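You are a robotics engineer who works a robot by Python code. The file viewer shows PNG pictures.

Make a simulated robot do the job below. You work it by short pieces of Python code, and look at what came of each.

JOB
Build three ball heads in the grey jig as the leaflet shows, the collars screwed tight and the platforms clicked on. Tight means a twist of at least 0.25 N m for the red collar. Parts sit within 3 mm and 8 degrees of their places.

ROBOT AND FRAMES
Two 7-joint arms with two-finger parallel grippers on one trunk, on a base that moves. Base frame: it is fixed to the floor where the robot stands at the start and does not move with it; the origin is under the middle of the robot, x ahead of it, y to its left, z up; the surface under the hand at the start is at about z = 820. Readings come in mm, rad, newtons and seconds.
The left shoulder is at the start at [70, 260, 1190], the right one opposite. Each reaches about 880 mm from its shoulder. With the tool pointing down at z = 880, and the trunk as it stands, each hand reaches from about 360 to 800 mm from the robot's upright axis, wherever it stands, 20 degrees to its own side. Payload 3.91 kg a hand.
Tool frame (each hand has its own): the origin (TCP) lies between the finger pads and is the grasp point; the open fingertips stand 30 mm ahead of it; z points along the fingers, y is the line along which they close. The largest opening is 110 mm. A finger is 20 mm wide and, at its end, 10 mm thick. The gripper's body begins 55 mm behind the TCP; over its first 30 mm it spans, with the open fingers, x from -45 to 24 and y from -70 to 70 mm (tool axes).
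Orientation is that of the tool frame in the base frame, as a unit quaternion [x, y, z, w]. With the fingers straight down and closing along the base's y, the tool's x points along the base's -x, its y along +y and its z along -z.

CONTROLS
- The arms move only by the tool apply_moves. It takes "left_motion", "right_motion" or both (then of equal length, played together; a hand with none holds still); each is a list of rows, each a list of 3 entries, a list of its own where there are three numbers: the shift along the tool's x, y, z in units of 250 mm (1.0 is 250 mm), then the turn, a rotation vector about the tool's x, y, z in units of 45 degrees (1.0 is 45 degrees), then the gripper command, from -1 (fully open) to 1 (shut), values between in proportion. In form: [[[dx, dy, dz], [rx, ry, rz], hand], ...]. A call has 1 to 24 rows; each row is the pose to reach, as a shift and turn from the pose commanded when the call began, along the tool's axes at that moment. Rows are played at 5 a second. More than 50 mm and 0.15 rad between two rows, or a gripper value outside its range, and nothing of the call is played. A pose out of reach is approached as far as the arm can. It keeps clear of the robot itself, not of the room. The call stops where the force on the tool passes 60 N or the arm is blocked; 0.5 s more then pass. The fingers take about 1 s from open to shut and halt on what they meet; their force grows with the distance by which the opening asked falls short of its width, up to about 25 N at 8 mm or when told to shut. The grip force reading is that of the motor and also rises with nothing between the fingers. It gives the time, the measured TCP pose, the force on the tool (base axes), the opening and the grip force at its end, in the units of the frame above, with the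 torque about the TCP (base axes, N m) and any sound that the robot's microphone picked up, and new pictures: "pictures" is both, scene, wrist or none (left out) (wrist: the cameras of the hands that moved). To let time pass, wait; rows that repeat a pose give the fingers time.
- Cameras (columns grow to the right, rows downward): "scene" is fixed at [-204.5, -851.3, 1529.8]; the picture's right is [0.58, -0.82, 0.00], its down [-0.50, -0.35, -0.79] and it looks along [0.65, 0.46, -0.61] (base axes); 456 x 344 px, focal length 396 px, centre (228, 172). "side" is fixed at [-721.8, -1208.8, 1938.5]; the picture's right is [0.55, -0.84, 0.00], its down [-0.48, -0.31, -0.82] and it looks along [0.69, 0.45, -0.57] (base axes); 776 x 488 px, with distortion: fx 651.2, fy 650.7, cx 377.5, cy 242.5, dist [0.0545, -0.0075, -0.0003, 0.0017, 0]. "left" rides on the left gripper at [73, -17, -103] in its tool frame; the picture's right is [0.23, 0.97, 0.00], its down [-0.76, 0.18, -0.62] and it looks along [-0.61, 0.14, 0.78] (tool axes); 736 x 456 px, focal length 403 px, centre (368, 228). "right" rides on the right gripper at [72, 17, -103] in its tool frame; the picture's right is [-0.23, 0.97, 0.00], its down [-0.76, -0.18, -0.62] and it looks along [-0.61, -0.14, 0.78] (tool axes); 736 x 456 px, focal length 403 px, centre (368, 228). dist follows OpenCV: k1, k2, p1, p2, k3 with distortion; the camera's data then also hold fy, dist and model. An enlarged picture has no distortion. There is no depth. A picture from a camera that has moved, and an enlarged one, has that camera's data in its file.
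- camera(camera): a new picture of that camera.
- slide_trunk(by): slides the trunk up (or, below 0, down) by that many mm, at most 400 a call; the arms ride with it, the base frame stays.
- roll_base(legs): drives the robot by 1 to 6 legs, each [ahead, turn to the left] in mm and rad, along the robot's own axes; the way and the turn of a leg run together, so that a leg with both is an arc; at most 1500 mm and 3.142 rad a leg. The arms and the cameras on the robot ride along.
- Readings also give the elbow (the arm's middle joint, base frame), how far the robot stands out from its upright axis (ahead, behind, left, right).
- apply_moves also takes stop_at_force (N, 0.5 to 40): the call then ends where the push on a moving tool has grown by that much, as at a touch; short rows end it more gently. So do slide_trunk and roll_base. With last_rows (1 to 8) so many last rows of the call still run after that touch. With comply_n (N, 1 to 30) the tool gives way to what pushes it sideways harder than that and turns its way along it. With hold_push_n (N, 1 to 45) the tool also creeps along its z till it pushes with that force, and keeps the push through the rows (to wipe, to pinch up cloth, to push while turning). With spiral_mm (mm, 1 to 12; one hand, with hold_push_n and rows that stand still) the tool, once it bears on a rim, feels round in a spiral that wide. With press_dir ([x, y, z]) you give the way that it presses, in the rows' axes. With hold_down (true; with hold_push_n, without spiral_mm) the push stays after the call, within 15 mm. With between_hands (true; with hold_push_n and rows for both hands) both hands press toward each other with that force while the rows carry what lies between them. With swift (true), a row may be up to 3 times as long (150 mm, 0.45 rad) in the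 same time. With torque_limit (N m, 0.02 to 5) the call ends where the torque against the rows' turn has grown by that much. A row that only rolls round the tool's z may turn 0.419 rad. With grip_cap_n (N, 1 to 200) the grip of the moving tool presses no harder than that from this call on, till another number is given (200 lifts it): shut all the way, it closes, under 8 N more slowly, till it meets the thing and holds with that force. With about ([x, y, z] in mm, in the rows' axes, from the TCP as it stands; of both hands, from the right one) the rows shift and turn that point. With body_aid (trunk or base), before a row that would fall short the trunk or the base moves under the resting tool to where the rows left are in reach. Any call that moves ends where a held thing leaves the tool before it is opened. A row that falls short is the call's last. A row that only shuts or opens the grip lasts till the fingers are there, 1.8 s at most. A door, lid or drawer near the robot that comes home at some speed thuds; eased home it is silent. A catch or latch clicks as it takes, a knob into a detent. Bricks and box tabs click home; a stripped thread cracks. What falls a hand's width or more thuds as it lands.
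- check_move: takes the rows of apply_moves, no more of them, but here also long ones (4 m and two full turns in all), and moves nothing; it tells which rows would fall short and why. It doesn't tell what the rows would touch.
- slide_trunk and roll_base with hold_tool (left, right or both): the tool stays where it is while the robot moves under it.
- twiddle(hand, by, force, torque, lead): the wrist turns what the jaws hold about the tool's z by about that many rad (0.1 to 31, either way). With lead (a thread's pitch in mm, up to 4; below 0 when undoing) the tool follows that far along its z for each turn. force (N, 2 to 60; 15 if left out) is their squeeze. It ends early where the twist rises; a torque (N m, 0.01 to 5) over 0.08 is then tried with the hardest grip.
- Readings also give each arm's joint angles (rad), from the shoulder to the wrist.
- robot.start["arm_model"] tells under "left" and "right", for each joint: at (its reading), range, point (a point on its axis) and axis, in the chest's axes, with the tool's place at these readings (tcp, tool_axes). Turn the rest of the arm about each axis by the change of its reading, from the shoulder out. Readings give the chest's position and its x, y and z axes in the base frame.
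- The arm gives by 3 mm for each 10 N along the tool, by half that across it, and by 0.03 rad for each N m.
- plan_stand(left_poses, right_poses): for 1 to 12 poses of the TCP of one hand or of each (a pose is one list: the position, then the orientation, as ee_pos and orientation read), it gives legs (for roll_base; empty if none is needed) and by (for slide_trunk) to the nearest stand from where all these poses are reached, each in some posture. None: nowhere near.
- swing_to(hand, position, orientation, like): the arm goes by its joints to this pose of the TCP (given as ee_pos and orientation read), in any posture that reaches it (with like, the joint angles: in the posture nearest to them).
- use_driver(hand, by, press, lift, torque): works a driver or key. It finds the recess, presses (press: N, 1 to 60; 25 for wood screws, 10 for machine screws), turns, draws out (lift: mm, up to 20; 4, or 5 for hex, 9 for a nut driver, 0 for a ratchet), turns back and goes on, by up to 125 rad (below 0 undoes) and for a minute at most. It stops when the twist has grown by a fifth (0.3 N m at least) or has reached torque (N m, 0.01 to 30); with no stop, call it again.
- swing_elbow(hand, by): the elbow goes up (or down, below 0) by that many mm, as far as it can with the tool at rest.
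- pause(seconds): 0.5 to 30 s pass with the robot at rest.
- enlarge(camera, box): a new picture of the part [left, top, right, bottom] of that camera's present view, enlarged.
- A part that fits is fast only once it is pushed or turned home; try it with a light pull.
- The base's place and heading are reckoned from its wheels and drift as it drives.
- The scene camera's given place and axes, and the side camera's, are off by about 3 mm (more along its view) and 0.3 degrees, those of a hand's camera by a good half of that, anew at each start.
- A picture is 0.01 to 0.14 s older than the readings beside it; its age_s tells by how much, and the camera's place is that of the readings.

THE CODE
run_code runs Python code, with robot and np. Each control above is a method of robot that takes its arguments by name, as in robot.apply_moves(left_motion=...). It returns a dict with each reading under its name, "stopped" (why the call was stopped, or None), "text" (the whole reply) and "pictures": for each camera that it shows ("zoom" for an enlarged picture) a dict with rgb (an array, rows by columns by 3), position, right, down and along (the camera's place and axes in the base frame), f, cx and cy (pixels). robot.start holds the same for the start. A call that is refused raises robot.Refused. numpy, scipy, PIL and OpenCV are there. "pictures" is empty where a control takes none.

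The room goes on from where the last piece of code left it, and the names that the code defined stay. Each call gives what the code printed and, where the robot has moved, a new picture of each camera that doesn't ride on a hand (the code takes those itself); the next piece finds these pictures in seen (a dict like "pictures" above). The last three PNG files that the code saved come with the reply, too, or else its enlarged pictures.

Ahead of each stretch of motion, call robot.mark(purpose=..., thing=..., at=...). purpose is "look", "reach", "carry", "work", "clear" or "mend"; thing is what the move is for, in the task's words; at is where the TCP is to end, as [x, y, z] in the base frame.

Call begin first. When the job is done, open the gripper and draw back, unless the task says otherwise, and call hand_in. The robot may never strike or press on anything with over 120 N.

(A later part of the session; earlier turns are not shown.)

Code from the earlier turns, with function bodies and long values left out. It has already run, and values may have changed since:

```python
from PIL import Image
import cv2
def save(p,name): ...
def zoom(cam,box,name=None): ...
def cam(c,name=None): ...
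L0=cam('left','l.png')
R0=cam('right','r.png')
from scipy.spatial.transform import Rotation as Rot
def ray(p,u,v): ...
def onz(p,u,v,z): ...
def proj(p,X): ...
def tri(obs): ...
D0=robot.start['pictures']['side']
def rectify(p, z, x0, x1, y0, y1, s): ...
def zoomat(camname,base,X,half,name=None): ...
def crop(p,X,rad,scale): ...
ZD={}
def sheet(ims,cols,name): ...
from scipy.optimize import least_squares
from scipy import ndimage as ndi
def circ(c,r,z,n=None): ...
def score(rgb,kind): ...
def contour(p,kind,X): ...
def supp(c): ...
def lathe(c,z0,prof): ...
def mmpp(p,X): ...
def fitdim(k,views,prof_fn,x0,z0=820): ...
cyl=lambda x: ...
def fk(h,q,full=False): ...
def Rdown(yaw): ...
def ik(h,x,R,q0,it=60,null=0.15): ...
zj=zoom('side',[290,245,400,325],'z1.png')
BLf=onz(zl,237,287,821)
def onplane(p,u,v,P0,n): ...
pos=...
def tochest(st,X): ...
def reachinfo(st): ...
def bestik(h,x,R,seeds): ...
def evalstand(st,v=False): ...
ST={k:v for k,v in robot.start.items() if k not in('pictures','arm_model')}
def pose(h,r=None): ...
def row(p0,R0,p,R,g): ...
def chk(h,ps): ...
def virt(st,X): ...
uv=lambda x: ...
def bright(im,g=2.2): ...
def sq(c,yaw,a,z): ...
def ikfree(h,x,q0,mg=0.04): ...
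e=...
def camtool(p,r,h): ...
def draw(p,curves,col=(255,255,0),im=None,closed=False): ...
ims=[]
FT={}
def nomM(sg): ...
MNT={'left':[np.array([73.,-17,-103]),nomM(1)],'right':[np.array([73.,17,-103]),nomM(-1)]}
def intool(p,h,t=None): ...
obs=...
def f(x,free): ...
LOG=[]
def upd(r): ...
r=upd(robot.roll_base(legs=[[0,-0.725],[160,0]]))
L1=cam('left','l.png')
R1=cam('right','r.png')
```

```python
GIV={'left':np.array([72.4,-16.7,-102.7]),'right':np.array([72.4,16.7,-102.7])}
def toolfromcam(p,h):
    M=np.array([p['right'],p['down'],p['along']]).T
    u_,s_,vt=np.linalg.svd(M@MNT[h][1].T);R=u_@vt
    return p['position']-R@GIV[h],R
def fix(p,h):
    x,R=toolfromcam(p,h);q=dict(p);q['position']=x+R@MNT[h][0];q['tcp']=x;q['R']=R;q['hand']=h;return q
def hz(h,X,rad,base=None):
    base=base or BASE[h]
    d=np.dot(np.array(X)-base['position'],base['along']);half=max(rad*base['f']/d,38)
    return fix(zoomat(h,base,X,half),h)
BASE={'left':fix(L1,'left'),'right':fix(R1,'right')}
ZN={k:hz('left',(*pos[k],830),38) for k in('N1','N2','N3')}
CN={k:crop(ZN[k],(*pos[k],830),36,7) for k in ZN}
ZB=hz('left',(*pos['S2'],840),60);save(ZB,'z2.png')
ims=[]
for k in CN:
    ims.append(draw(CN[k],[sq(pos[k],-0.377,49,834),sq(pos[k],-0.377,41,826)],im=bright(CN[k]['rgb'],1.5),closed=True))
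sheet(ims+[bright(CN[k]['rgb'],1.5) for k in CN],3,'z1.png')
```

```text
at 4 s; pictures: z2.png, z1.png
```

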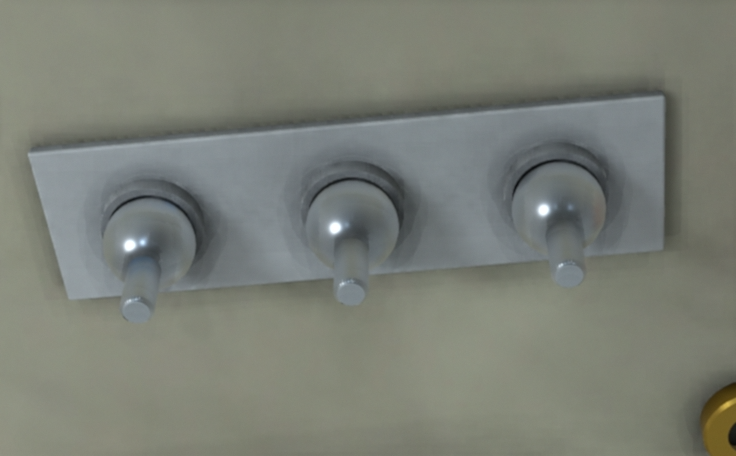

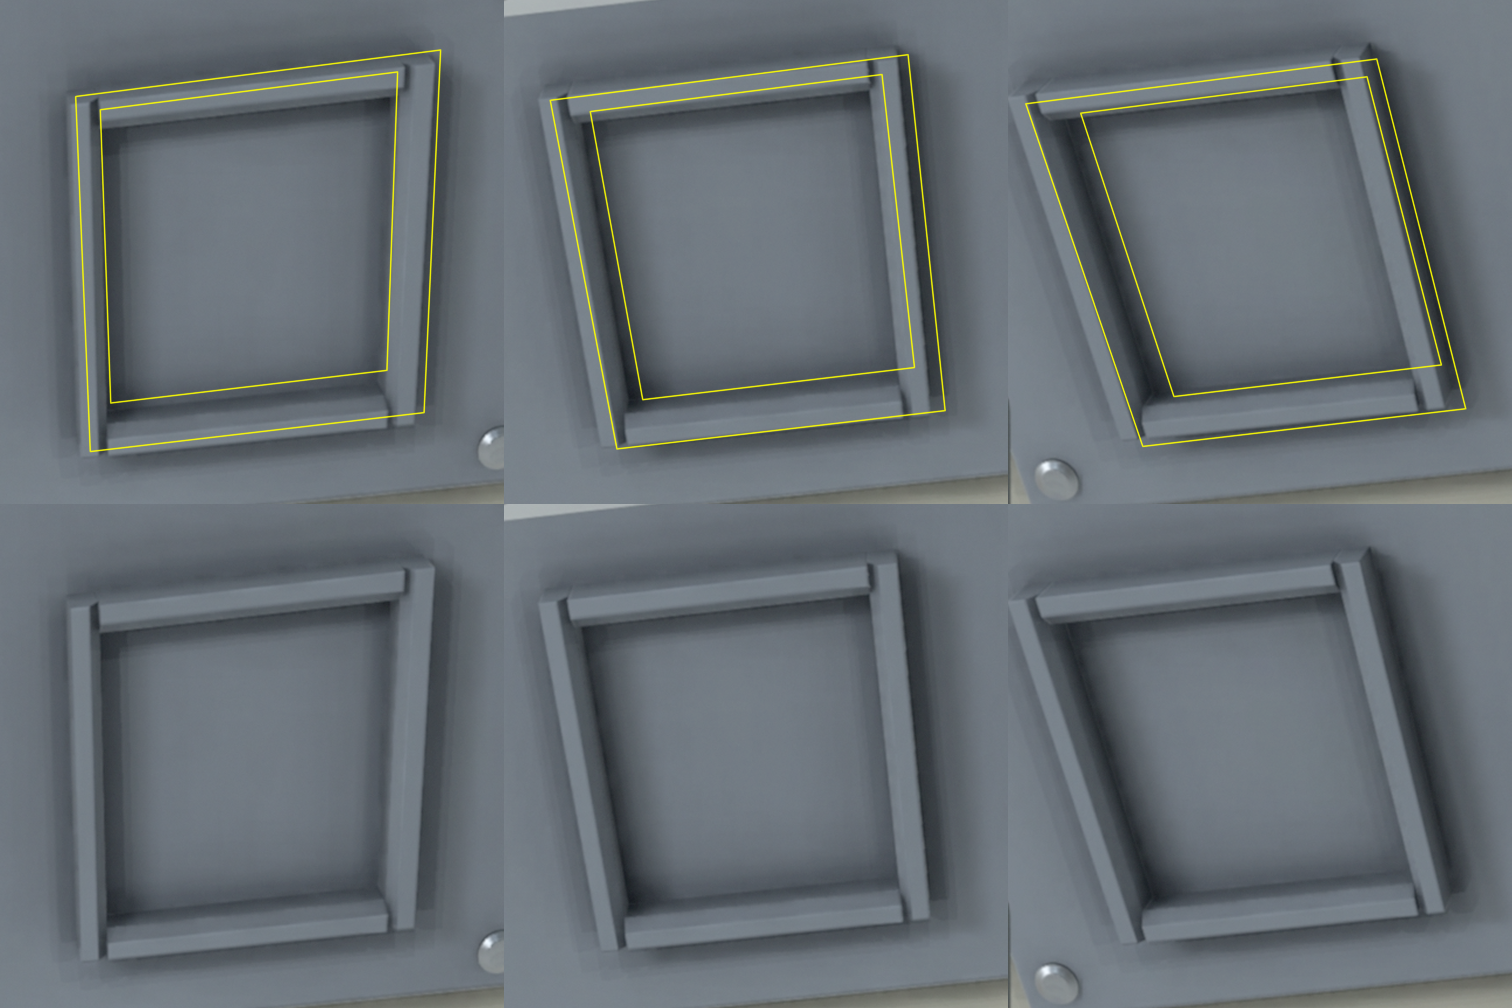

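```python
cc={'N1':[(67,607),(434,567),(414,928),(80,960)],'N2':[(539,603),(897,562),(930,918),(601,950)],'N3':[(1009,601),(1362,560),(1446,911),(1121,943)]}
for i,k in enumerate(cc):
    Q=np.array([onz(CN[k],u-504*i,v-504,834) for u,v in cc[k]])
    d=Q[3]-Q[0]+Q[2]-Q[1];d2=Q[1]-Q[0]+Q[2]-Q[3]
    print(k,Q.mean(0),[np.linalg.norm(Q[j]-Q[j-1]).round(1) for j in range(4)],np.degrees(np.arctan2(d[1],d[0])),np.degrees(np.arctan2(d2[1],d2[0]))-90)
    pos[k]=tuple(Q.mean(0)[:2])
d=np.array(pos['N1'])-pos['N3'];print(np.linalg.norm(d)/2,np.degrees(np.arctan2(d[1],d[0]))-90)
# plate screws, seen by left cam and side cam
for (a,b) in[((492,10),(130,143)),((487,91),(249,96)),((193,45),(419,432)),((219,116),(544,376))]:
    print(tri([(BASE['left'],*a),(zj,*b)]))
# ball tops and centres
for nm,a,c,b,bc in[('S1',(568,274),(559,207),(511,29),(512,79)),('S2',(350,292),(352,225),(577,86),(578,138)),('S3',(137,309),(150,243),(647,146),(648,199))]:
    print(nm,tri([(ZB,*a),(zj,*b)]),tri([(ZB,*c),(zj,*bc)]))
print('ball dia',93*mmpp(ZB,(500,-402,837)),'stem',33*mmpp(ZB,(500,-402,866)))
TY=-0.377
def virtq(h,X,yaw,q0):
    x=np.array(ST['chest axes']);c=np.array(ST['chest position'])
    return ik(h,x@(np.array(X)-c),x@Rdown(yaw),q0)
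for k,yaw in(('B2',np.radians(-66)),('B1',np.radians(-117.5)),('N1',TY-np.pi/2),('N2',TY-np.pi/2),('G2',TY),('O1',TY)):
    print(k,virtq('left',(*pos[k],910),yaw,[1.6,0.4,-1.7,1.3,-1.3,0.1,1.8]))
```

```text
N1 [ 410.61 -277.51  834.  ] [np.float64(48.8), np.float64(49.4), np.float64(49.0), np.float64(49.2)] -22.140605347690585 -22.69308154111927
N2 [ 378.26 -356.17  834.  ] [np.float64(48.6), np.float64(49.0), np.float64(49.0), np.float64(49.0)] -22.484224768190096 -22.50118734543092
N3 [ 345.82 -434.83  834.  ] [np.float64(48.6), np.float64(49.1), np.float64(49.0), np.float64(49.0)] -22.668408887489093 -22.42398718425021
85.07253620909091 -22.382035000402055
(array([ 393.49, -229.36,  828.37]), [np.float64(0.21), np.float64(0.21)])
(array([ 454.32, -252.86,  827.65]), [np.float64(0.73), np.float64(0.73)])
(array([ 300.35, -457.82,  828.85]), [np.float64(0.3), np.float64(0.3)])
(array([ 359.14, -481.5 ,  828.34]), [np.float64(0.82), np.float64(0.82)])
S1 (array([ 522.11, -356.01,  865.93]), [np.float64(0.23), np.float64(0.23)]) (array([ 522.49, -355.67,  836.42]), [np.float64(0.09), np.float64(0.09)])
S2 (array([ 500.93, -406.62,  866.26]), [np.float64(0.21), np.float64(0.21)]) (array([ 501.49, -406.68,  836.11]), [np.float64(0.1), np.float64(0.1)])
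S3 (array([ 480.47, -457.31,  865.68]), [np.float64(0.02), np.float64(0.02)]) (array([ 481.18, -457.74,  835.43]), [np.float64(0.06), np.float64(0.06)])
ball dia 24.672592605710488 stem 8.286889660685036
B2 (array([ 1.69,  0.28, -2.06,  0.87, -1.29,  0.38,  1.76]), np.float64(1.6077746776921858e-13), np.float64(0.17682023884140863), array([440.16, 338.99,  29.25]))
B1 (array([ 1.8 ,  0.73, -2.03,  1.76, -1.25,  0.11,  1.25]), np.float64(3.2155493553843715e-13), np.float64(0.22024391985653868), array([364.46, 493.32,  55.86]))
N1 (array([ 1.84,  0.03, -1.96,  2.32, -1.11, -0.05,  2.57]), np.float64(8.163514517232825e-14), np.float64(0.19250774008541738), array([438.28, 244.7 ,  90.38]))
N2 (array([ 1.81, -0.12, -1.9 ,  2.03, -1.15,  0.06,  2.47]), np.float64(2.842170943040401e-14), np.float64(0.28529072225578905), array([434.08, 187.41,  78.53]))
G2 (array([ 1.67,  0.61, -2.  ,  0.82, -1.35,  0.31,  2.14]), np.float64(2.604892696897332e-13), np.float64(0.11263427441699747), array([395.79, 454.07,  20.45]))
O1 (array([ 1.64,  0.35, -2.01,  0.65, -1.37,  0.37,  2.24]), np.float64(2.5421149729252077e-13), np.float64(0.09700728561477234), array([435.25, 362.71,  13.14]))
at 4 s; pictures: none, as the robot has not moved
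```

```python
TY=np.radians(-22.45)
pos.update({'S1':(522.3,-355.8),'S2':(501.2,-406.6),'S3':(480.8,-457.5)})
def fkw(h,q):
    x=np.array(ST['chest axes']);c=np.array(ST['chest position']);p,R,P,A=fk(h,q,True)
    return x.T@p+c,x.T@R,P@x+c
q0=np.array(ST['left_joint angles'])
q1=virtq('left',(*pos['B2'],940),np.radians(-66),[1.8,0.3,-1.9,1.0,-1.3,0.1,1.8])[0];print(q1)
for s in np.linspace(0,1,11):
    p,R,P=fkw('left',q0+(q1-q0)*s)
    print(p,'leaf dist',np.dot(p-BLf,e if False else np.array([0.336,0.942,0])).round(),uv(p),'tilt',np.degrees(np.arccos(-R[2,2])).round(1),'camdir',R[:2,0],'elbow',P[3])
```

```text
[ 1.76  0.28 -2.1   0.9  -1.3   0.43  1.78]
[ 353.5  -321.82 1087.96] leaf dist -21.0 [ 446.81 -169.98] tilt 0.1 camdir [-0.75  0.66] elbow [ 551.34 -188.06 1412.55]
[ 377.21 -354.85 1086.34] leaf dist -44.0 [ 480.96 -192.03] tilt 2.8 camdir [-0.99  0.14] elbow [ 566.94 -187.17 1397.93]
[ 409.13 -384.1  1081.36] leaf dist -61.0 [ 521.39 -207.55] tilt 5.0 camdir [-0.9  -0.43] elbow [ 581.87 -185.56 1382.61]
[ 448.29 -408.01 1072.69] leaf dist -70.0 [ 566.58 -215.46] tilt 6.6 camdir [-0.5  -0.86] elbow [ 596.1  -183.19 1366.65]
[ 493.43 -425.19 1060.3 ] leaf dist -71.0 [ 614.88 -214.91] tilt 7.6 camdir [ 0.06 -1.  ] elbow [ 609.56 -180.04 1350.13]
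[ 543.13 -434.47 1044.43] leaf dist -63.0 [ 664.52 -205.34] tilt 7.9 camdir [ 0.6 -0.8] elbow [ 622.23 -176.09 1333.13]
[ 595.82 -434.97 1025.65] leaf dist -46.0 [ 713.73 -186.51] tilt 7.5 camdir [ 0.94 -0.34] elbow [ 634.07 -171.32 1315.74]
[ 649.9  -426.16 1004.74] leaf dist -19.0 [ 760.83 -158.5 ] tilt 6.5 camdir [0.97 0.24] elbow [ 645.04 -165.72 1298.03]
[ 703.78 -407.86  982.72] leaf dist 16.0 [ 804.26 -121.74] tilt 4.9 camdir [0.67 0.74] elbow [ 655.11 -159.28 1280.11]
[ 755.93 -380.29  960.74] leaf dist 59.0 [842.69 -76.98] tilt 2.7 camdir [0.16 0.99] elbow [ 664.27 -152.01 1262.07]
code21:11: RuntimeWarning: invalid value encountered in arccos
  print(p,'leaf dist',np.dot(p-BLf,e if False else np.array([0.336,0.942,0])).round(),uv(p),'tilt',np.degrees(np.arccos(-R[2,2])).round(1),'camdir',R[:2,0],'elbow',P[3])
[ 805.   -344.    940.01] leaf dist 110.0 [875.06 -25.25] tilt nan camdir [-0.41  0.91] elbow [ 672.5  -143.9  1243.99]
at 4 s; pictures: none, as the robot has not moved
```

```python
yB1=np.radians(-117.5)
q1=virtq('left',(*pos['B1'],940),yB1,[1.9,0.6,-1.9,1.7,-1.3,0.1,1.3])[0];print(q1)
for s in np.linspace(0,1,11):
    p,R,P=fkw('left',q0+(q1-q0)*s)
    print(p,'leaf dist',np.dot(p-BLf,np.array([0.336,0.942,0])).round(),uv(p),'tilt',np.degrees(np.arccos(min(1,-R[2,2]))).round(1),'camdir',R[:2,0],'elbow',P[3])
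```

```text
[ 1.89  0.73 -2.06  1.78 -1.26  0.17  1.27]
[ 353.5  -321.82 1087.96] leaf dist -21.0 [ 446.81 -169.98] tilt 0.1 camdir [-0.75  0.66] elbow [ 551.34 -188.06 1412.55]
[ 386.95 -335.19 1085.86] leaf dist -22.0 [ 482.83 -170.16] tilt 2.3 camdir [-0.97  0.23] elbow [ 576.57 -172.88 1402.62]
[ 423.68 -344.22 1080.97] leaf dist -18.0 [ 520.31 -165.12] tilt 4.1 camdir [-0.96 -0.26] elbow [ 600.31 -156.22 1391.23]
[ 462.95 -348.29 1073.06] leaf dist -9.0 [ 558.35 -154.52] tilt 5.4 camdir [-0.72 -0.69] elbow [ 622.36 -138.13 1378.57]
[ 503.96 -346.84 1062.04] leaf dist 6.0 [ 595.97 -138.15] tilt 6.2 camdir [-0.3  -0.95] elbow [ 642.52 -118.65 1364.82]
[ 545.78 -339.42 1047.92] leaf dist 27.0 [ 632.17 -115.93] tilt 6.4 camdir [ 0.19 -0.98] elbow [ 660.63  -97.86 1350.17]
[ 587.44 -325.67 1030.83] leaf dist 54.0 [665.9  -87.88] tilt 6.2 camdir [ 0.63 -0.77] elbow [ 676.55  -75.83 1334.84]
[ 627.91 -305.37 1011.04] leaf dist 87.0 [696.12 -54.16] tilt 5.4 camdir [ 0.93 -0.38] elbow [ 690.14  -52.66 1319.04]
[ 666.16 -278.42  988.95] leaf dist 125.0 [721.85 -15.08] tilt 4.1 camdir [0.99 0.11] elbow [ 701.29  -28.45 1303.  ]
[ 701.18 -244.9   965.07] leaf dist 169.0 [742.15  28.95] tilt 2.3 camdir [0.83 0.56] elbow [ 709.91   -3.35 1286.92]
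[ 732.   -205.    940.01] leaf dist 216.0 [756.22  77.35] tilt 0.0 camdir [0.46 0.89] elbow [ 715.94   22.53 1271.04]
at 4 s; pictures: none, as the robot has not moved
```

```python
def quat(R): return [float(v) for v in Rot.from_matrix(R).as_quat()]
def yawof(R): return np.arctan2(-R[1,0],-R[0,0])
def brief(r,h):
    x,R=pose(h,r)
    print(f"t={r['time_s']} {h} pos={x} yaw={np.degrees(yawof(R)):.1f} lean={np.degrees(R[:2,2])} F={r[h+'_wrist_force']} T={r[h+'_torque']} open={r[h+'_opening']} gf={r[h+'_grasp_force']} q={r[h+'_joint angles']} chestz={r['chest position'][2]} stopped={r['stopped']}")
    known=('stopped','text','pictures','time_s','trunk travel left (down, up)','robot x, y, heading','stands out','chest position','chest axes')
    ex={k:v for k,v in r.items() if k not in known and not any(k==a+'_'+b for a in('left','right') for b in('ee_pos','orientation','wrist_force','torque','opening','grasp_force','joint angles','elbow'))}
    if ex: print('   extra:',ex)
def look(h,name=None):
    BASE[h]=fix(cam(h,name),h);return BASE[h]
robot.mark(purpose='reach',thing='black housing 1',at=[732,-205,863])
r=upd(robot.swing_to(hand='left',position=[732,-205,935],orientation=quat(Rdown(yB1)),like=[float(v) for v in q1]))
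brief(r,'left')
p=look('left','l.png');print(p['tcp'],np.degrees(yawof(p['R'])),np.degrees(p['R'][:2,2]))
z=hz('left',(*pos['B1'],838),36)
def hous(c,yaw,z0): return [sq(c,yaw,40,z0),sq(c,yaw,40,z0+5),circ(c,16.5,z0+35),circ(c,13.5,z0+35),circ(c,18.25,z0+24)]
Image.fromarray(np.vstack([bright(z['rgb'],1.8),draw(z,hous(pos['B1'],yB1,820),im=bright(z['rgb'],1.8),closed=True)])).save('z1.png')
```

```text
t=8.6 left pos=[ 731.4 -205.6  934.9] yaw=-117.4 lean=[0.04 0.16] F=[0.0, -0.2, 1.0] T=[-0.02, 0.01, 0.0] open=110.0 gf=0.1 q=[1.909, 0.719, -2.098, 1.792, -1.229, 0.182, 1.283] chestz=1187.0 stopped=None
[ 733.86 -204.48  935.13] -117.34867024674831 [0.05 0.28]
at 9 s; pictures: scene, side, l.png, z1.png
```

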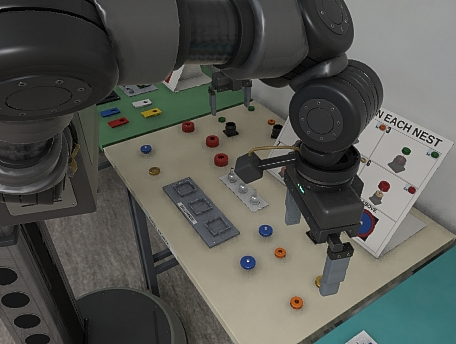

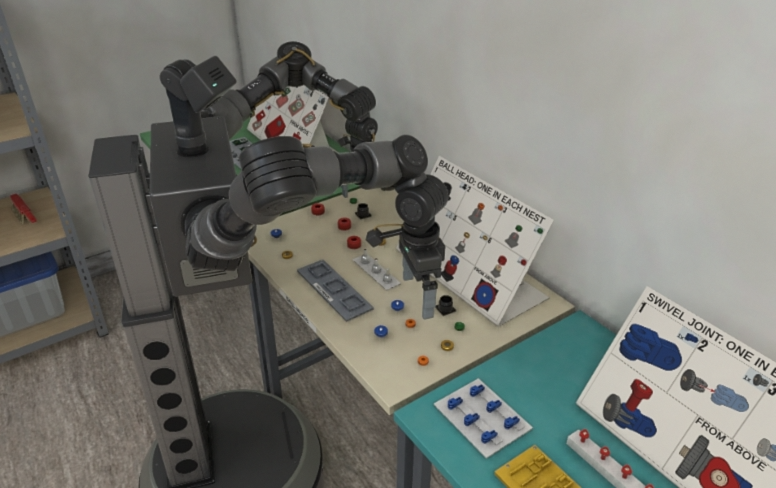

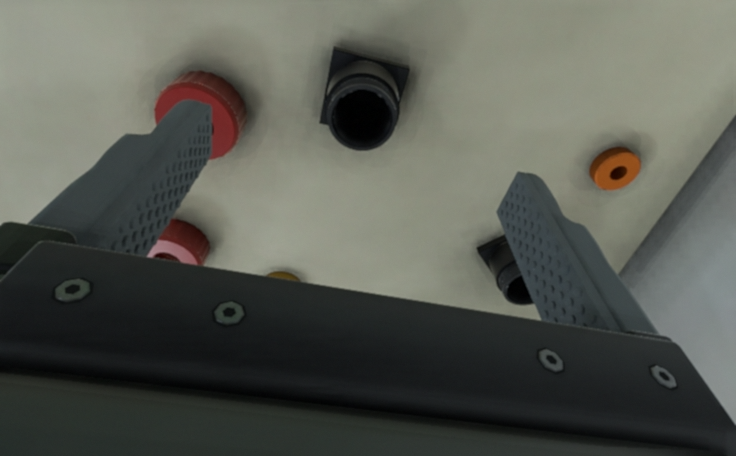

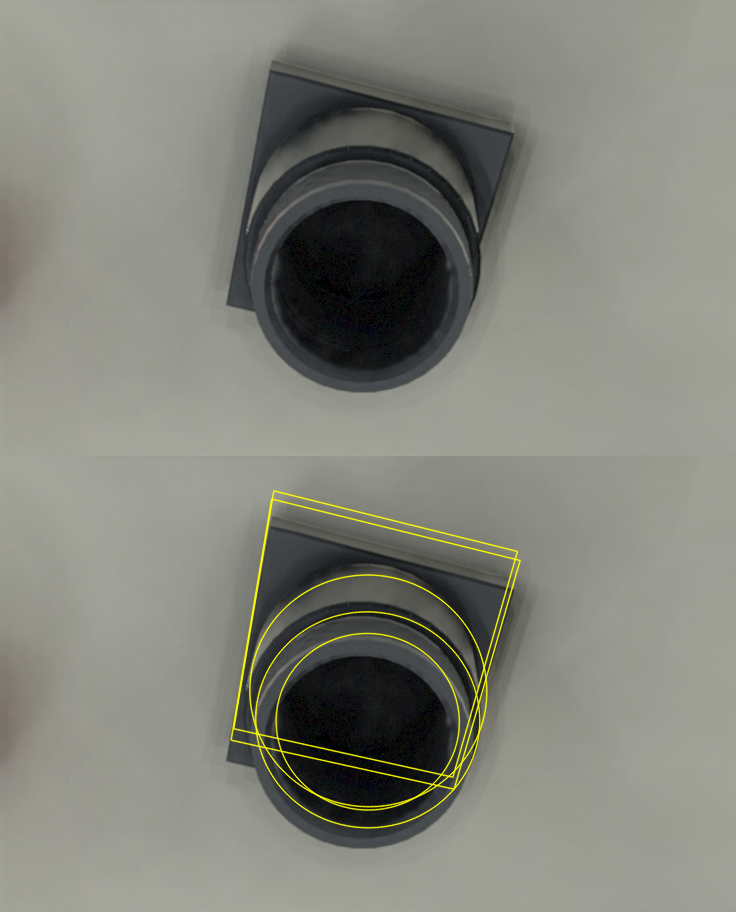

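```python
def edgefit(p,model,x0,free,Ws=(3.0,1.5,0.8,0.5),chan=None,Xref=None,mask=None,minq=0.0):
    """model(x)->list of (pts Nx3, polarity) ; polarity +1: brighter on the left-hand normal ... 0 any"""
    img=chan(p['rgb']) if chan else np.sqrt(p['rgb'].astype(np.float32)/255)
    if img.ndim==2: img=img[...,None]
    img=np.dstack([cv2.GaussianBlur(img[...,i].astype(np.float32),(0,0),1.0) for i in range(img.shape[2])])
    x=np.array(x0,float);free=list(free);H,W_=img.shape[:2]
    for Wmm in Ws:
        cs=model(x);P=np.vstack([c for c,_ in cs]);s=mmpp(p,P.mean(0))
        Q=[];N=[];PO=[]
        for c,po in cs:
            q=proj(p,c);t=np.gradient(q,axis=0);t/=np.linalg.norm(t,axis=1)[:,None]+1e-9
            n=np.c_[t[:,1],-t[:,0]]
            cen=proj(p,np.r_[x[:2],c[:,2].mean()]);sg=np.sign(np.sum(n*(q-cen)));n*=sg
            Q.append(q);N.append(n);PO.append(np.full(len(q),po))
        Q=np.vstack(Q);N=np.vstack(N);PO=np.concatenate(PO)
        w=max(3,Wmm/s);d=np.arange(-w,w+.01,0.5)
        XY=Q[:,None,:]+N[:,None,:]*d[None,:,None]
        pr=np.stack([ndi.map_coordinates(img[...,i],[XY[...,1],XY[...,0]],order=1,mode='nearest') for i in range(img.shape[2])],-1)
        g=np.gradient(pr,axis=1);gm=np.linalg.norm(g,axis=2);gs=g.sum(2)
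        gm=np.where((PO[:,None]==0)|(np.sign(gs)==PO[:,None]),gm,0)
        j=np.argmax(gm*np.exp(-0.5*(d/(w*1.0))**2),1);ii=np.arange(len(j));jj=np.clip(j,1,len(d)-2)
        a,b,c_=gm[ii,jj-1],gm[ii,jj],gm[ii,jj+1];off=np.clip(0.5*(a-c_)/np.minimum(a-2*b+c_,-1e-9),-1,1)
        E=Q+N*(d[jj]+off*0.5)[:,None]
        ok=(j>0)&(j<len(d)-1)&(b>max(minq,0.12*np.percentile(b,80)))&(Q[:,0]>2)&(Q[:,0]<W_-3)&(Q[:,1]>2)&(Q[:,1]<H-3)
        if mask is not None: ok&=~mask[np.clip(Q[:,1].astype(int),0,H-1),np.clip(Q[:,0].astype(int),0,W_-1)]
        def f(y):
            xx=x.copy();xx[free]=y
            return (np.sum((proj(p,np.vstack([c for c,_ in model(xx)]))-E)*N,1)*s)[ok]
        r=least_squares(f,x[free],loss='soft_l1' if Wmm>1 else 'cauchy',f_scale=max(0.1,Wmm/6));x[free]=r.x
    return x,dict(rms=float(np.median(np.abs(r.fun))),n=int(ok.sum()),N=len(ok),E=E[ok])
def arc(c,r,z,a0,a1,n=40):
    a=np.linspace(a0,a1,n);return np.c_[c[0]+r*np.cos(a),c[1]+r*np.sin(a),np.full(n,z)]
def seg(a,b,t0=0.05,t1=0.95,n=20): return a+np.linspace(t0,t1,n)[:,None]*(b-a)
def toward(p,c): d=p['position'][:2]-np.array(c[:2]);return np.arctan2(d[1],d[0])
def show(p,model,x,info=None,g=1.6):
    im=draw(p,[c for c,_ in model(x)],im=bright(p['rgb'],g))
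    if info is not None:
        for u,v in info['E']: cv2.circle(im,(int(round(u)),int(round(v))),1,(255,0,0),-1)
    return im
# housing: x,y,z0,yaw, a, rout, rin, H, hb
def housmodel(p,sides=True):
    def m(x):
        c=x[:2];a=toward(p,c);S=sq(c,x[3],x[4],x[2]+x[8]);out=[]
        out.append((arc(c,x[5],x[2]+x[7],a+np.radians(100),a+np.radians(260),50),1))
        out.append((arc(c,x[6],x[2]+x[7],a-np.radians(60),a+np.radians(60),40),1))
        for i in range(4):
            A,B=S[i],S[(i+1)%4];n=((A+B)/2)[:2]-c;n/=np.linalg.norm(n);k=n@[np.cos(a),np.sin(a)]
            if k>0.5: out.append((seg(A,B,n=30),1))
            elif k>-0.5:
                if (A-B)[:2]@[np.cos(a),np.sin(a)]<0: A,B=B,A
                out.append((seg(A,B,0.04,0.4),1))
        return out
    return m
m=housmodel(z)
x0=[730,-208.5,820,yB1,40,16.3,13.8,35,5]
x,info=edgefit(z,m,x0,[0,1,3,4,5,6,7]);print(x,np.degrees(x[3]),info['rms'],info['n'],info['N'])
x2,info=edgefit(z,m,x,[0,1,2,3,5,6,7][:4]);print(x2)
def totool(p,X): return p['R'].T@(np.array(X)-p['tcp'])
print(totool(z,x[:3]))
Image.fromarray(show(z,m,x,info)).save('z1.png')
```

```text
[ 730.09 -208.73  820.     -2.07   40.14   16.51   13.93   33.9     5.  ] -118.58325749827702 0.029854193009865942 159 160
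[ 730.09 -208.73  820.     -2.07   40.14   16.51   13.93   33.9     5.  ]
[ -6.06  -1.22 115.11]
at 9 s; pictures: z1.png
```

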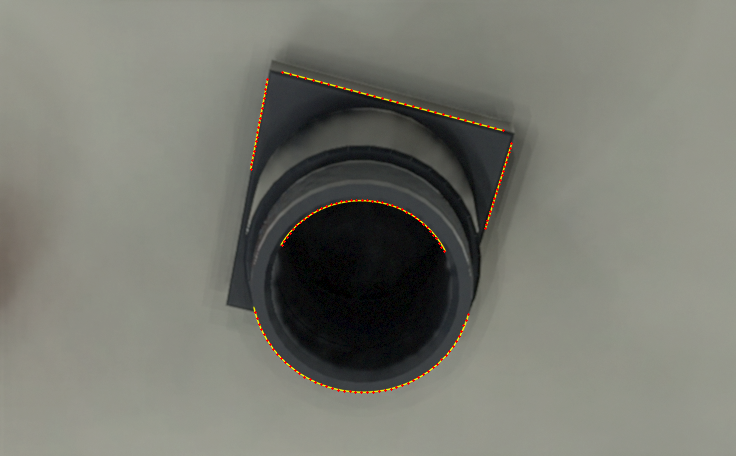

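```python
G={'left':-1.0,'right':-1.0}
def gw(w): return float(np.clip(1-w/55.,-1,1))
def curve(P,rad=60):
    P=[np.array(p,float) for p in P];out=[P[0]]
    for i in range(1,len(P)-1):
        a,b,c=P[i-1],P[i],P[i+1];la,lc=np.linalg.norm(a-b),np.linalg.norm(c-b)
        if la<1e-6 or lc<1e-6: continue
        r_=rad[i-1] if np.ndim(rad) else rad
        A=b+(a-b)/la*min(r_,la*(0.7 if i==1 else 0.5));C=b+(c-b)/lc*min(r_*1.5,lc*(0.7 if i==len(P)-2 else 0.5))
        t=np.linspace(0,1,15)[:,None];out+=list((1-t)**2*A+2*t*(1-t)*b+t*t*C)
    out.append(P[-1]);out=np.array(out);s=np.r_[0,np.cumsum(np.linalg.norm(np.diff(out,axis=0),axis=1))]
    return out,s
def ease(t,a=0.3):
    t=np.clip(t,0,1);v=1/(1-a)
    return np.where(t<a,v*t*t/(2*a),np.where(t>1-a,1-v*(1-t)**2/(2*a),v*(t-a/2)))
def plan(p0,R0,pts,R1,g0,g1,n=None,vmax=44,rad=60,rot=(0,1),grip=(0,0.7),nmin=3):
    C,s=curve([p0]+list(pts),rad);rv=Rot.from_matrix(R0.T@R1).as_rotvec()
    for N in ([n] if n else range(nmin,60)):
        t=np.arange(0,N+1)/N;ss=ease(t)*s[-1]
        P=np.c_[[np.interp(ss,s,C[:,i]) for i in range(3)]].T
        f=ease((t-rot[0])/(rot[1]-rot[0]),0.2)
        if np.linalg.norm(np.diff(P,axis=0),axis=1).max()<=vmax and (np.diff(f)*np.linalg.norm(rv)).max()<=0.145: break
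    gg=g0+(g1-g0)*np.clip((t-grip[0])/(grip[1]-grip[0]),0,1)
    return [(P[i],R0@Rot.from_rotvec(rv*f[i]).as_matrix(),gg[i]) for i in range(1,N+1)]
def est(h):
    x,R=pose(h);p=fix(cam(h),h);BASE[h]=p
    return (x+p['tcp'])/2,Rot.from_matrix(np.array([R,p['R']])).mean().as_matrix()
def play(plans,starts,quiet=False,**kw):
    n=max(len(v) for v in plans.values());plans={h:v+[v[-1]]*(n-len(v)) for h,v in plans.items()};starts=dict(starts);i=0
    while i<n:
        m={h+'_motion':[row(*starts[h],*w) for w in v[i:i+24]] for h,v in plans.items()}
        r=upd(robot.apply_moves(**m,**kw))
        for h,v in plans.items(): w=v[i:i+24][-1];starts[h]=w[:2];G[h]=w[2]
        if r['stopped']: break
        i+=24
    if not quiet:
        for h in plans: brief(r,h)
    return r
def grasp(h,p,X,yaw,wopen,gshut=1.0,**kw):
    """from the pose of picture p straight down onto X (TCP), then shut"""
    x0,R0=p['tcp'],p['R'];X=np.array(X,float);dz=x0[2]-X[2]
    pl=plan(x0,R0,[X+[0,0,dz*0.55],X],Rdown(yaw),G[h],gw(wopen),vmax=22,rot=(0,0.7),grip=(0,0.5),nmin=4)
    pl.append((X,Rdown(yaw),gshut))
    return play({h:pl},{h:(x0,R0)},**kw)
HD=[40.1,16.5,13.93,33.9,5]
r=grasp('left',z,[x[0],x[1],863],x[3],58)
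p=look('left','l.png')
print(p['tcp'],np.degrees(yawof(p['R'])),np.degrees(p['R'][:2,2]))
z=hz('left',p['tcp']+[0,0,-25],36);save(z,'z1.png')
```

```text
t=10.9 left pos=[ 728.1 -209.8  862.2] yaw=-118.8 lean=[-0.08 -0.31] F=[0.3, 0.3, 2.2] T=[0.02, 0.0, -0.01] open=35.9 gf=25.3 q=[1.751, 0.696, -2.129, 1.738, -1.108, 0.066, 1.243] chestz=1191.6 stopped=None
   extra: {"left joints allow a turn about the tool's z of": [4.363, -1.745]}
[ 728.93 -208.69  860.51] -118.59220564694277 [-0.16 -0.13]
at 11 s; pictures: scene, side, l.png, z1.png
```

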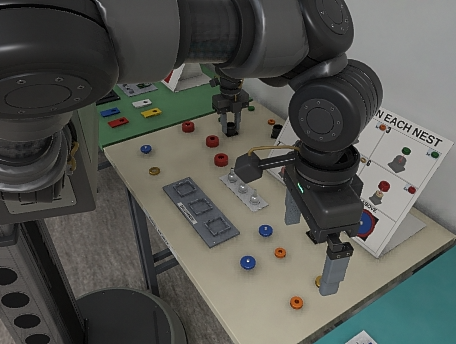

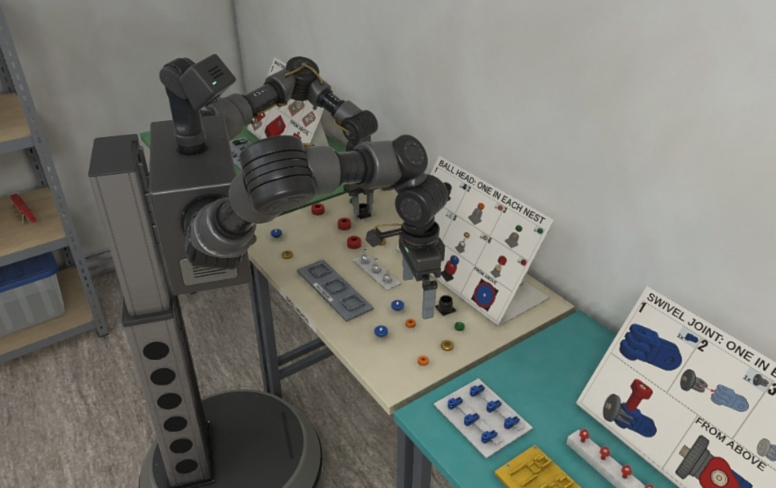

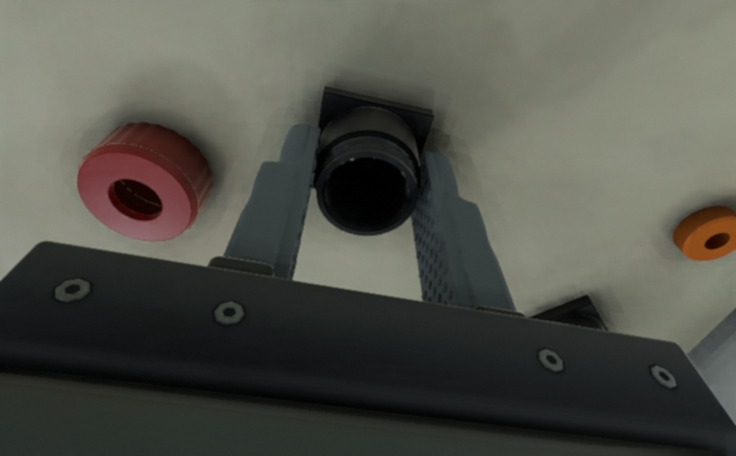

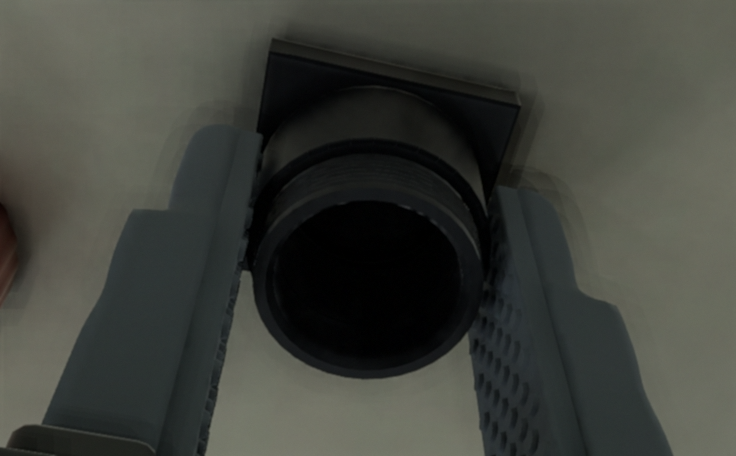

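```python
def fithous(z,c,yaw,z0,free=(0,1,2,3),name=None,Ws=(3,1.5,.8,.5)):
    m=housmodel(z);x,info=edgefit(z,m,[c[0],c[1],z0,yaw]+HD,free,Ws=Ws)
    t=totool(z,x[:3]);dy=(x[3]-yawof(z['R'])+np.pi/4)%(np.pi/2)-np.pi/4
    print('housing',x[:3],'yaw',np.degrees(x[3]).round(2),'in tool',t,'dyaw',np.degrees(dy).round(2),'rms',round(info['rms'],3),info['n'],info['N'])
    if name: Image.fromarray(show(z,m,x,info,2.0)).save(name)
    return x,t,dy
x,tH,dyH=fithous(z,z['tcp'],yawof(z['R']),z['tcp'][2]-42,name='z1.png')
def carry(h,X,yaw,ztravel,g=None,start=None,**kw):
    x0,R0=start or est(h);X=np.array(X,float)
    pts=[np.r_[x0[:2],max(ztravel,x0[2])],np.r_[X[:2],max(ztravel,X[2])],X]
    pts=[p for i,p in enumerate(pts) if np.linalg.norm(p-([x0]+pts)[i])>1]
    return plan(x0,R0,pts,Rdown(yaw),G[h],G[h] if g is None else g,**kw),(x0,R0)
YL=TY-np.pi/2;YR=TY+np.pi/2
robot.mark(purpose='carry',thing='black housing 1 to the left nest',at=[*map(float,pos['N1']),868])
pl,s0=carry('left',(*pos['N1'],918),YL-dyH,950,rad=45);print(len(pl))
for w in pl: print(w[0])
```

```text
housing [ 728.96 -208.38  819.04] yaw -118.43 in tool [ 0.42 -0.06 41.48] dyaw 0.16 rms 0.05 157 160
14
[ 728.51 -209.24  866.38]
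[ 728.51 -209.24  881.46]
[ 728.43 -209.26  906.59]
[ 714.07 -212.35  937.14]
[ 675.39 -220.65  949.46]
[ 634.13 -229.51  950.  ]
[ 592.84 -238.38  950.  ]
[ 551.56 -247.24  950.  ]
[ 510.28 -256.1   950.  ]
[ 469.2  -264.93  950.  ]
[ 434.88 -272.29  948.48]
[ 413.5  -276.88  937.5 ]
[ 410.61 -277.51  923.03]
[ 410.61 -277.51  918.  ]
at 11 s; pictures: z1.png
```

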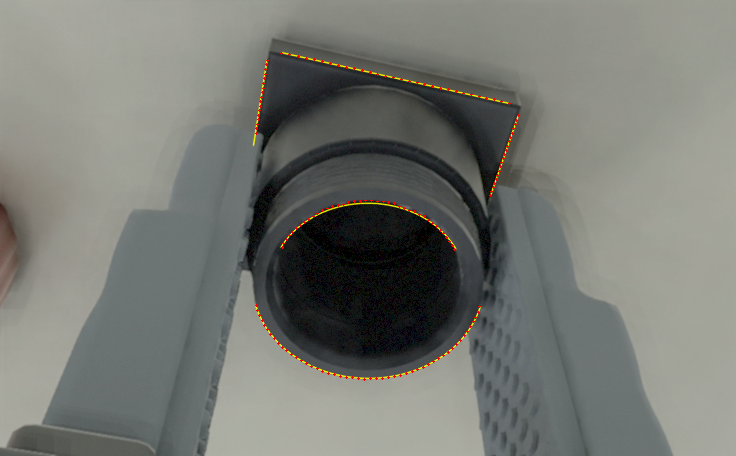

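```python
r=play({'left':pl},{'left':s0})
p=look('left','l.png');print(p['tcp'],np.degrees(yawof(p['R'])),np.degrees(p['R'][:2,2]))
z=hz('left',p['tcp']+[0,0,-25],36);x,tH,dyH=fithous(z,z['tcp'],yawof(z['R']),z['tcp'][2]-41.5)
zn=hz('left',(*pos['N1'],834),42)
Image.fromarray(np.vstack([bright(zn['rgb'],1.6),draw(zn,[sq(pos['N1'],TY,49,834),sq(pos['N1'],TY,41,826)],im=bright(zn['rgb'],1.6),closed=True)])).save('z1.png')
```

```text
t=14.2 left pos=[ 409.6 -276.7  919. ] yaw=-112.7 lean=[-0.03 -0.16] F=[0.5, -0.4, -0.3] T=[-0.01, -0.03, 0.0] open=35.9 gf=25.0 q=[1.826, 0.051, -1.89, 2.337, -1.175, -0.023, 2.573] chestz=1191.3 stopped=None
   extra: {"left joints allow a turn about the tool's z of": [5.585, -0.349]}
[ 410.87 -276.52  918.3 ] -112.59391583506466 [-0.02  0.08]
housing [ 410.87 -276.17  876.86] yaw -112.36 in tool [ 0.27 -0.1  41.44] dyaw 0.24 rms 0.052 155 160
at 14 s; pictures: scene, side, l.png, z1.png
```

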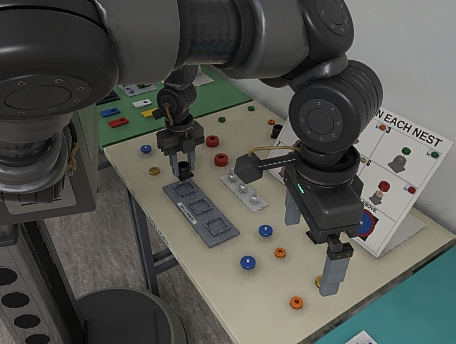

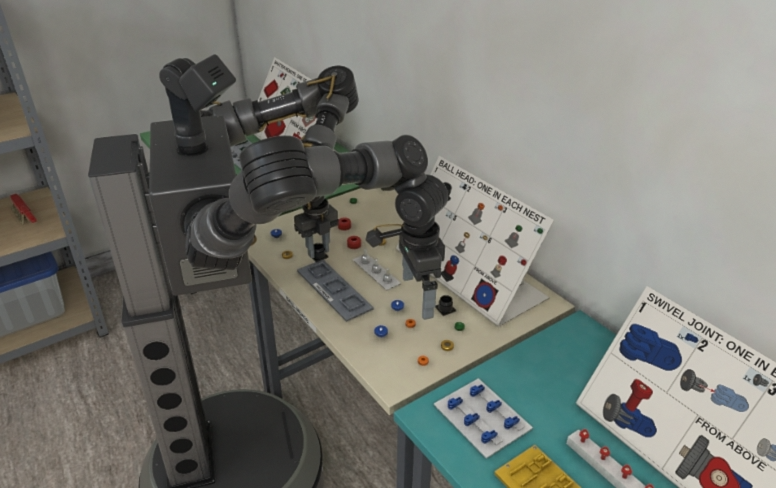

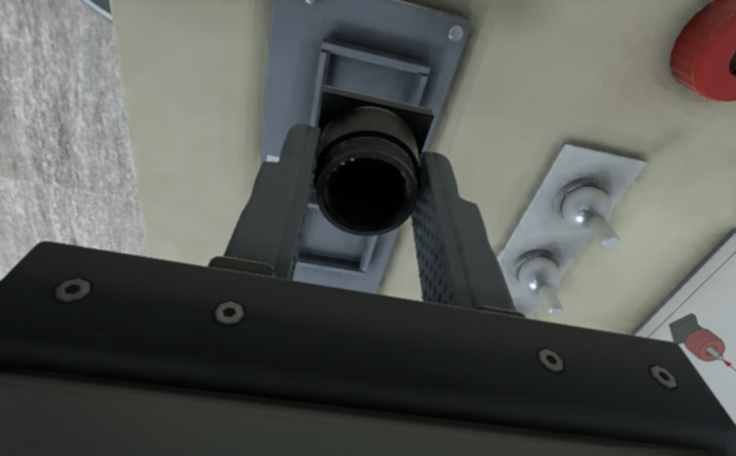

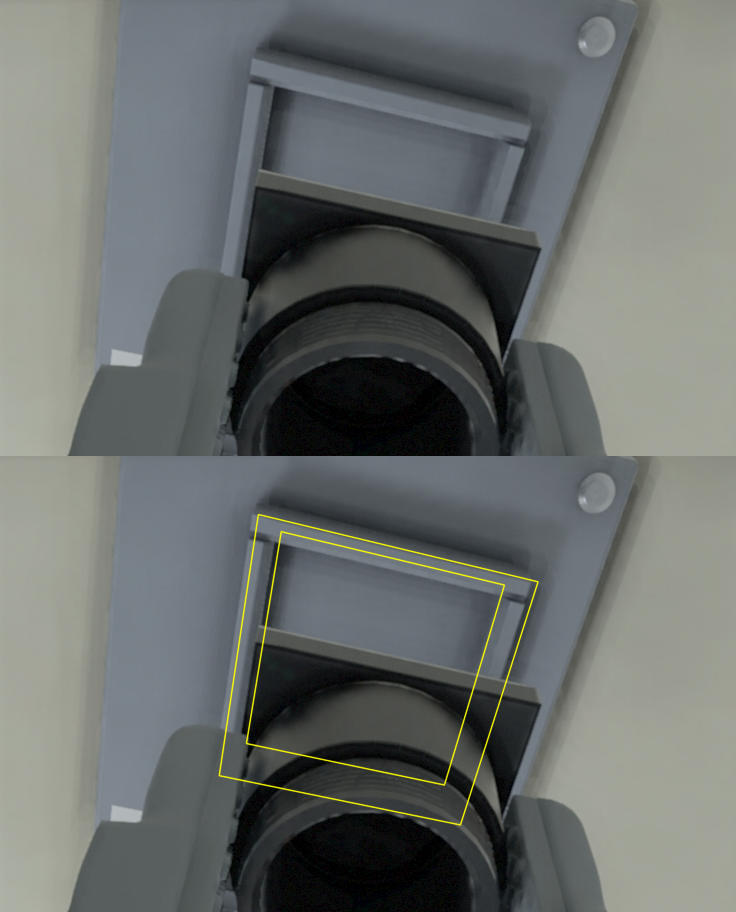

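```python
def nestmodel(p):
    def m(x):
        c=x[:2];a=toward(p,c);S=sq(c,x[3],49,x[2]);Si=sq(c,x[3],41,x[2]-1.5);out=[]
        for i in range(4):
            A,B=S[i],S[(i+1)%4];n=((A+B)/2)[:2]-c;n/=np.linalg.norm(n);k=n@[np.cos(a),np.sin(a)]
            if k>0.5: out.append((seg(A,B,n=30),-1))
            elif k>-0.5:
                if (A-B)[:2]@[np.cos(a),np.sin(a)]<0: A,B=B,A
                out.append((seg(A,B,0.03,0.33),-1))
        return out
    return m
def fitnest(zn,k,name='z1.png',free=(0,1,3)):
    m=nestmodel(zn);x,info=edgefit(zn,m,[*pos[k],834,TY],free,Ws=(2.0,1.0,0.6))
    print('nest',x[:3],np.degrees(x[3]).round(2),round(info['rms'],3),info['n'],info['N'])
    Image.fromarray(show(zn,m,x,info,1.3)).save(name);return x
xn=fitnest(zn,'N1');fitnest(zn,'N1','z2.png',(0,1,2,3))
print([onz(zn,*a,834) for a in[(252,58),(531,125)]])
```

```text
nest [ 409.51 -277.37  834.  ] -22.53 0.014 68 70
nest [ 409.5  -277.43  833.78] -22.53 0.012 68 70
[array([ 396.35, -245.34,  834.  ]), array([ 441.49, -263.97,  834.  ])]
at 14 s; pictures: z1.png, z2.png
```

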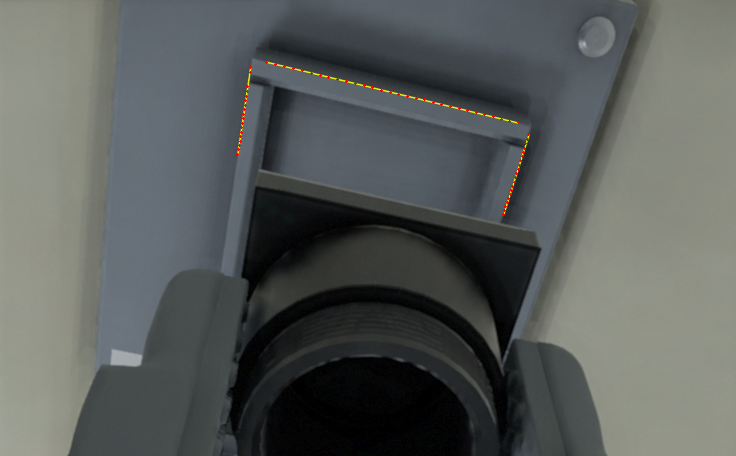

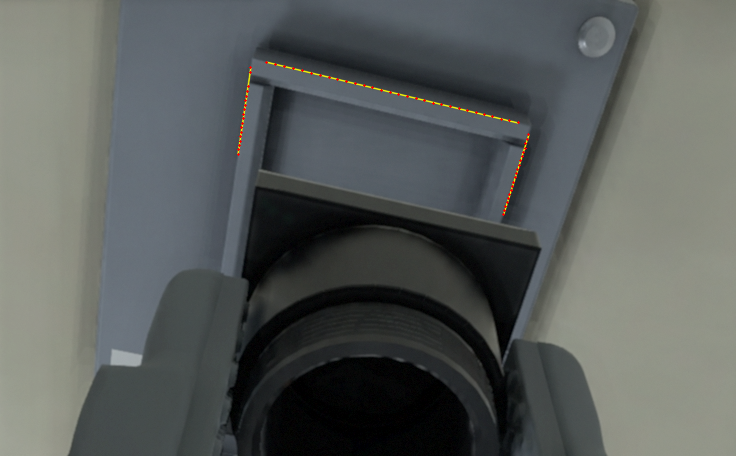

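```python
def lower(h,p,xy,yaw,tin,ztouch,over,force=5,near=4.0,step=1.6,**kw):
    """bring the held point tin (tool frame) over xy, then down till its height is ztouch-over"""
    x0,R0=p['tcp'],p['R'];R1=Rdown(yaw);off=R1@np.array(tin,float)
    A=np.r_[xy,ztouch+near]-off;B=np.r_[xy,ztouch-over]-off;dz=x0[2]-A[2]
    pl=plan(x0,R0,[A+[0,0,dz*0.5],A],R1,G[h],G[h],vmax=16,rot=(0,0.7),nmin=3)
    play({h:pl},{h:(x0,R0)},quiet=True)
    n=int(np.ceil((A[2]-B[2])/step))
    pl=[(A+(B-A)*(i+1)/n,R1,G[h]) for i in range(n)]
    r=play({h:pl},{h:(A,R1)},stop_at_force=force,**kw)
    print('   held point z ~',round(r[h+'_ee_pos'][2]+off[2],1),'aim',ztouch-over)
    return r
r=lower('left',zn,xn[:2],YL-dyH-np.radians(0.08),tH,834,10.5,near=3,step=2)
p=look('left','l.png');print(p['tcp'])
z=hz('left',p['tcp']+[0,0,-30],38);Image.fromarray(bright(z['rgb'],1.7)).save('z1.png')
```

```text
t=17.4 left pos=[ 408.3 -279.2  871.2] yaw=-112.7 lean=[0. 0.] F=[0.6, 1.1, 1.1] T=[-0.02, 0.06, -0.01] open=35.9 gf=25.3 q=[1.703, 0.026, -1.969, 2.271, -1.18, -0.145, 2.52] chestz=1191.3 stopped=stopped in row 7 (left hand): the force on the tool changed by as much as was asked; the commanded pose now lies on the row's line, as far along as the tool got
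   extra: {"left joints allow a turn about the tool's z of": [5.411, -0.349], 'stopped in row 7 (left hand)': "the force on the tool changed by as much as was asked; the commanded pose now lies on the row's line, as far along as the tool got"}
   held point z ~ 829.8 aim 823.5
[ 408.99 -278.61  870.28]
at 17 s; pictures: scene, side, l.png, z1.png
```

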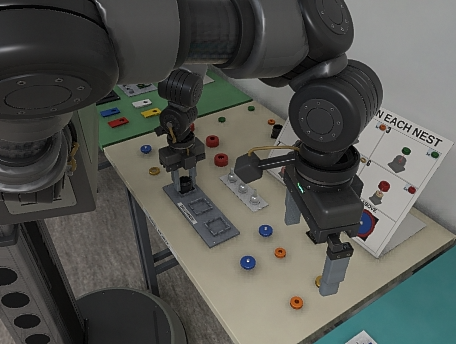

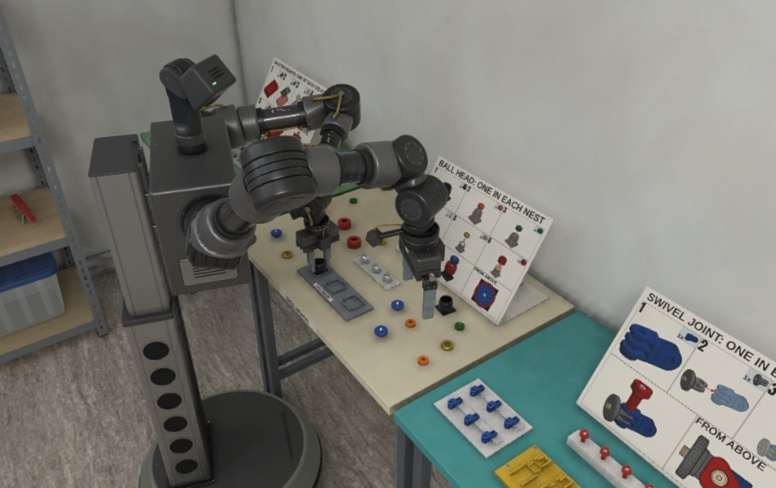

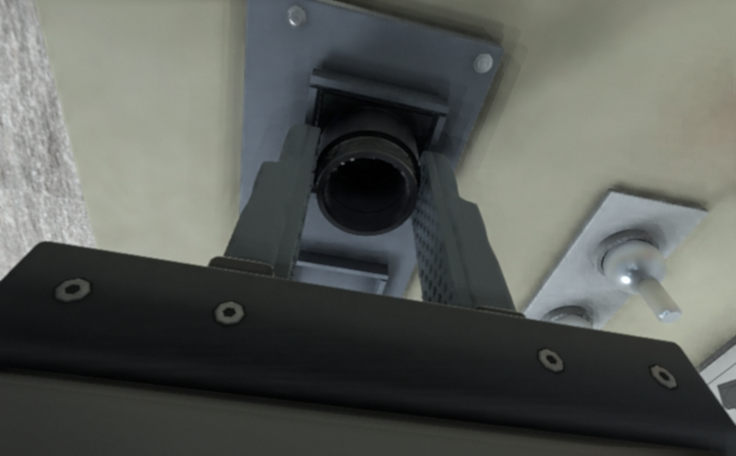

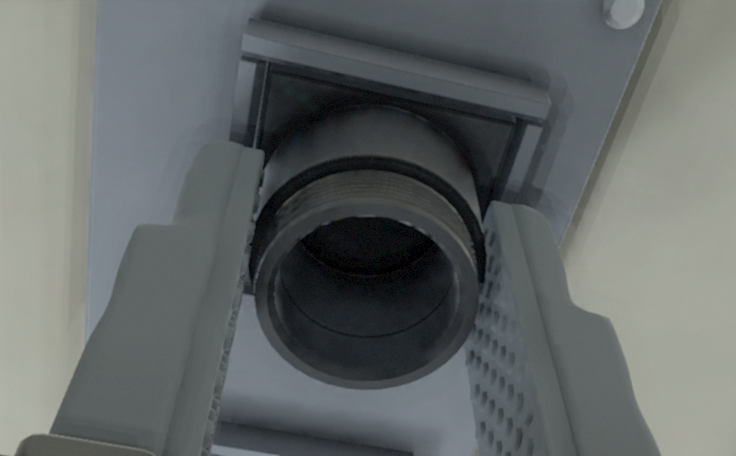

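```python
x,t,dy=fithous(z,z['tcp'],yawof(z['R']),z['tcp'][2]-41.5,Ws=(1,.6,.4))
def nestmodel2(p):
    def m(x):
        c=x[:2];a=toward(p,c);S=sq(c,x[3],49,x[2]);S0_=sq(c,x[3],49,x[2]-x[4]);out=[]
        for i in range(4):
            A,B=S[i],S[(i+1)%4];n=((A+B)/2)[:2]-c;n/=np.linalg.norm(n);k=n@[np.cos(a),np.sin(a)]
            if k>0.5: out+=[(seg(A,B,n=30),-1),(seg(S0_[i],S0_[(i+1)%4],n=30),-1)]
            elif k>-0.5:
                if (A-B)[:2]@[np.cos(a),np.sin(a)]<0: A,B=B,A
                out.append((seg(A,B,0.03,0.33),-1))
        return out
    return m
m=nestmodel2(z);xx,info=edgefit(z,m,[409,-278,834,TY,6],[0,1,2,3,4],Ws=(1.0,.6,.4));print(xx,info['rms'])
Image.fromarray(show(z,m,xx,info,1.7)).save('z1.png')
c=crop(ZD['N3'],(*pos['N3'],830),38,12);Image.fromarray(bright(c['rgb'],1.2)).save('z2.png')
zs=zoomat('side',D0,(*pos['N1'],840),40);save(zs,'z3.png')
```

```text
housing [ 408.97 -277.84  829.42] yaw -111.98 in tool [ 0.71 -0.21 40.86] dyaw 0.51 rms 0.052 145 160
Traceback (most recent call last):
  File "code30", line 14, in <module>
    m=nestmodel2(z);xx,info=edgefit(z,m,[409,-278,834,TY,6],[0,1,2,3,4],Ws=(1.0,.6,.4));print(xx,info['rms'])
                            ~~~~~~~^^^^^^^^^^^^^^^^^^^^^^^^^^^^^^^^^^^^^^^^^^^^^^^^^^^^
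  File "code24", line 30, in edgefit
    r=least_squares(f,x[free],loss='soft_l1' if Wmm>1 else 'cauchy',f_scale=max(0.1,Wmm/6));x[free]=r.x
  File "code24", line 29, in f
    return (np.sum((proj(p,np.vstack([c for c,_ in model(xx)]))-E)*N,1)*s)[ok]
                    ~~~~~~~~~~~~~~~~~~~~~~~~~~~~~~~~~~~~~~~~~~~^~
ValueError: operands could not be broadcast together with shapes (120,2) (100,2)
at 17 s; pictures: none, as the robot has not moved
```

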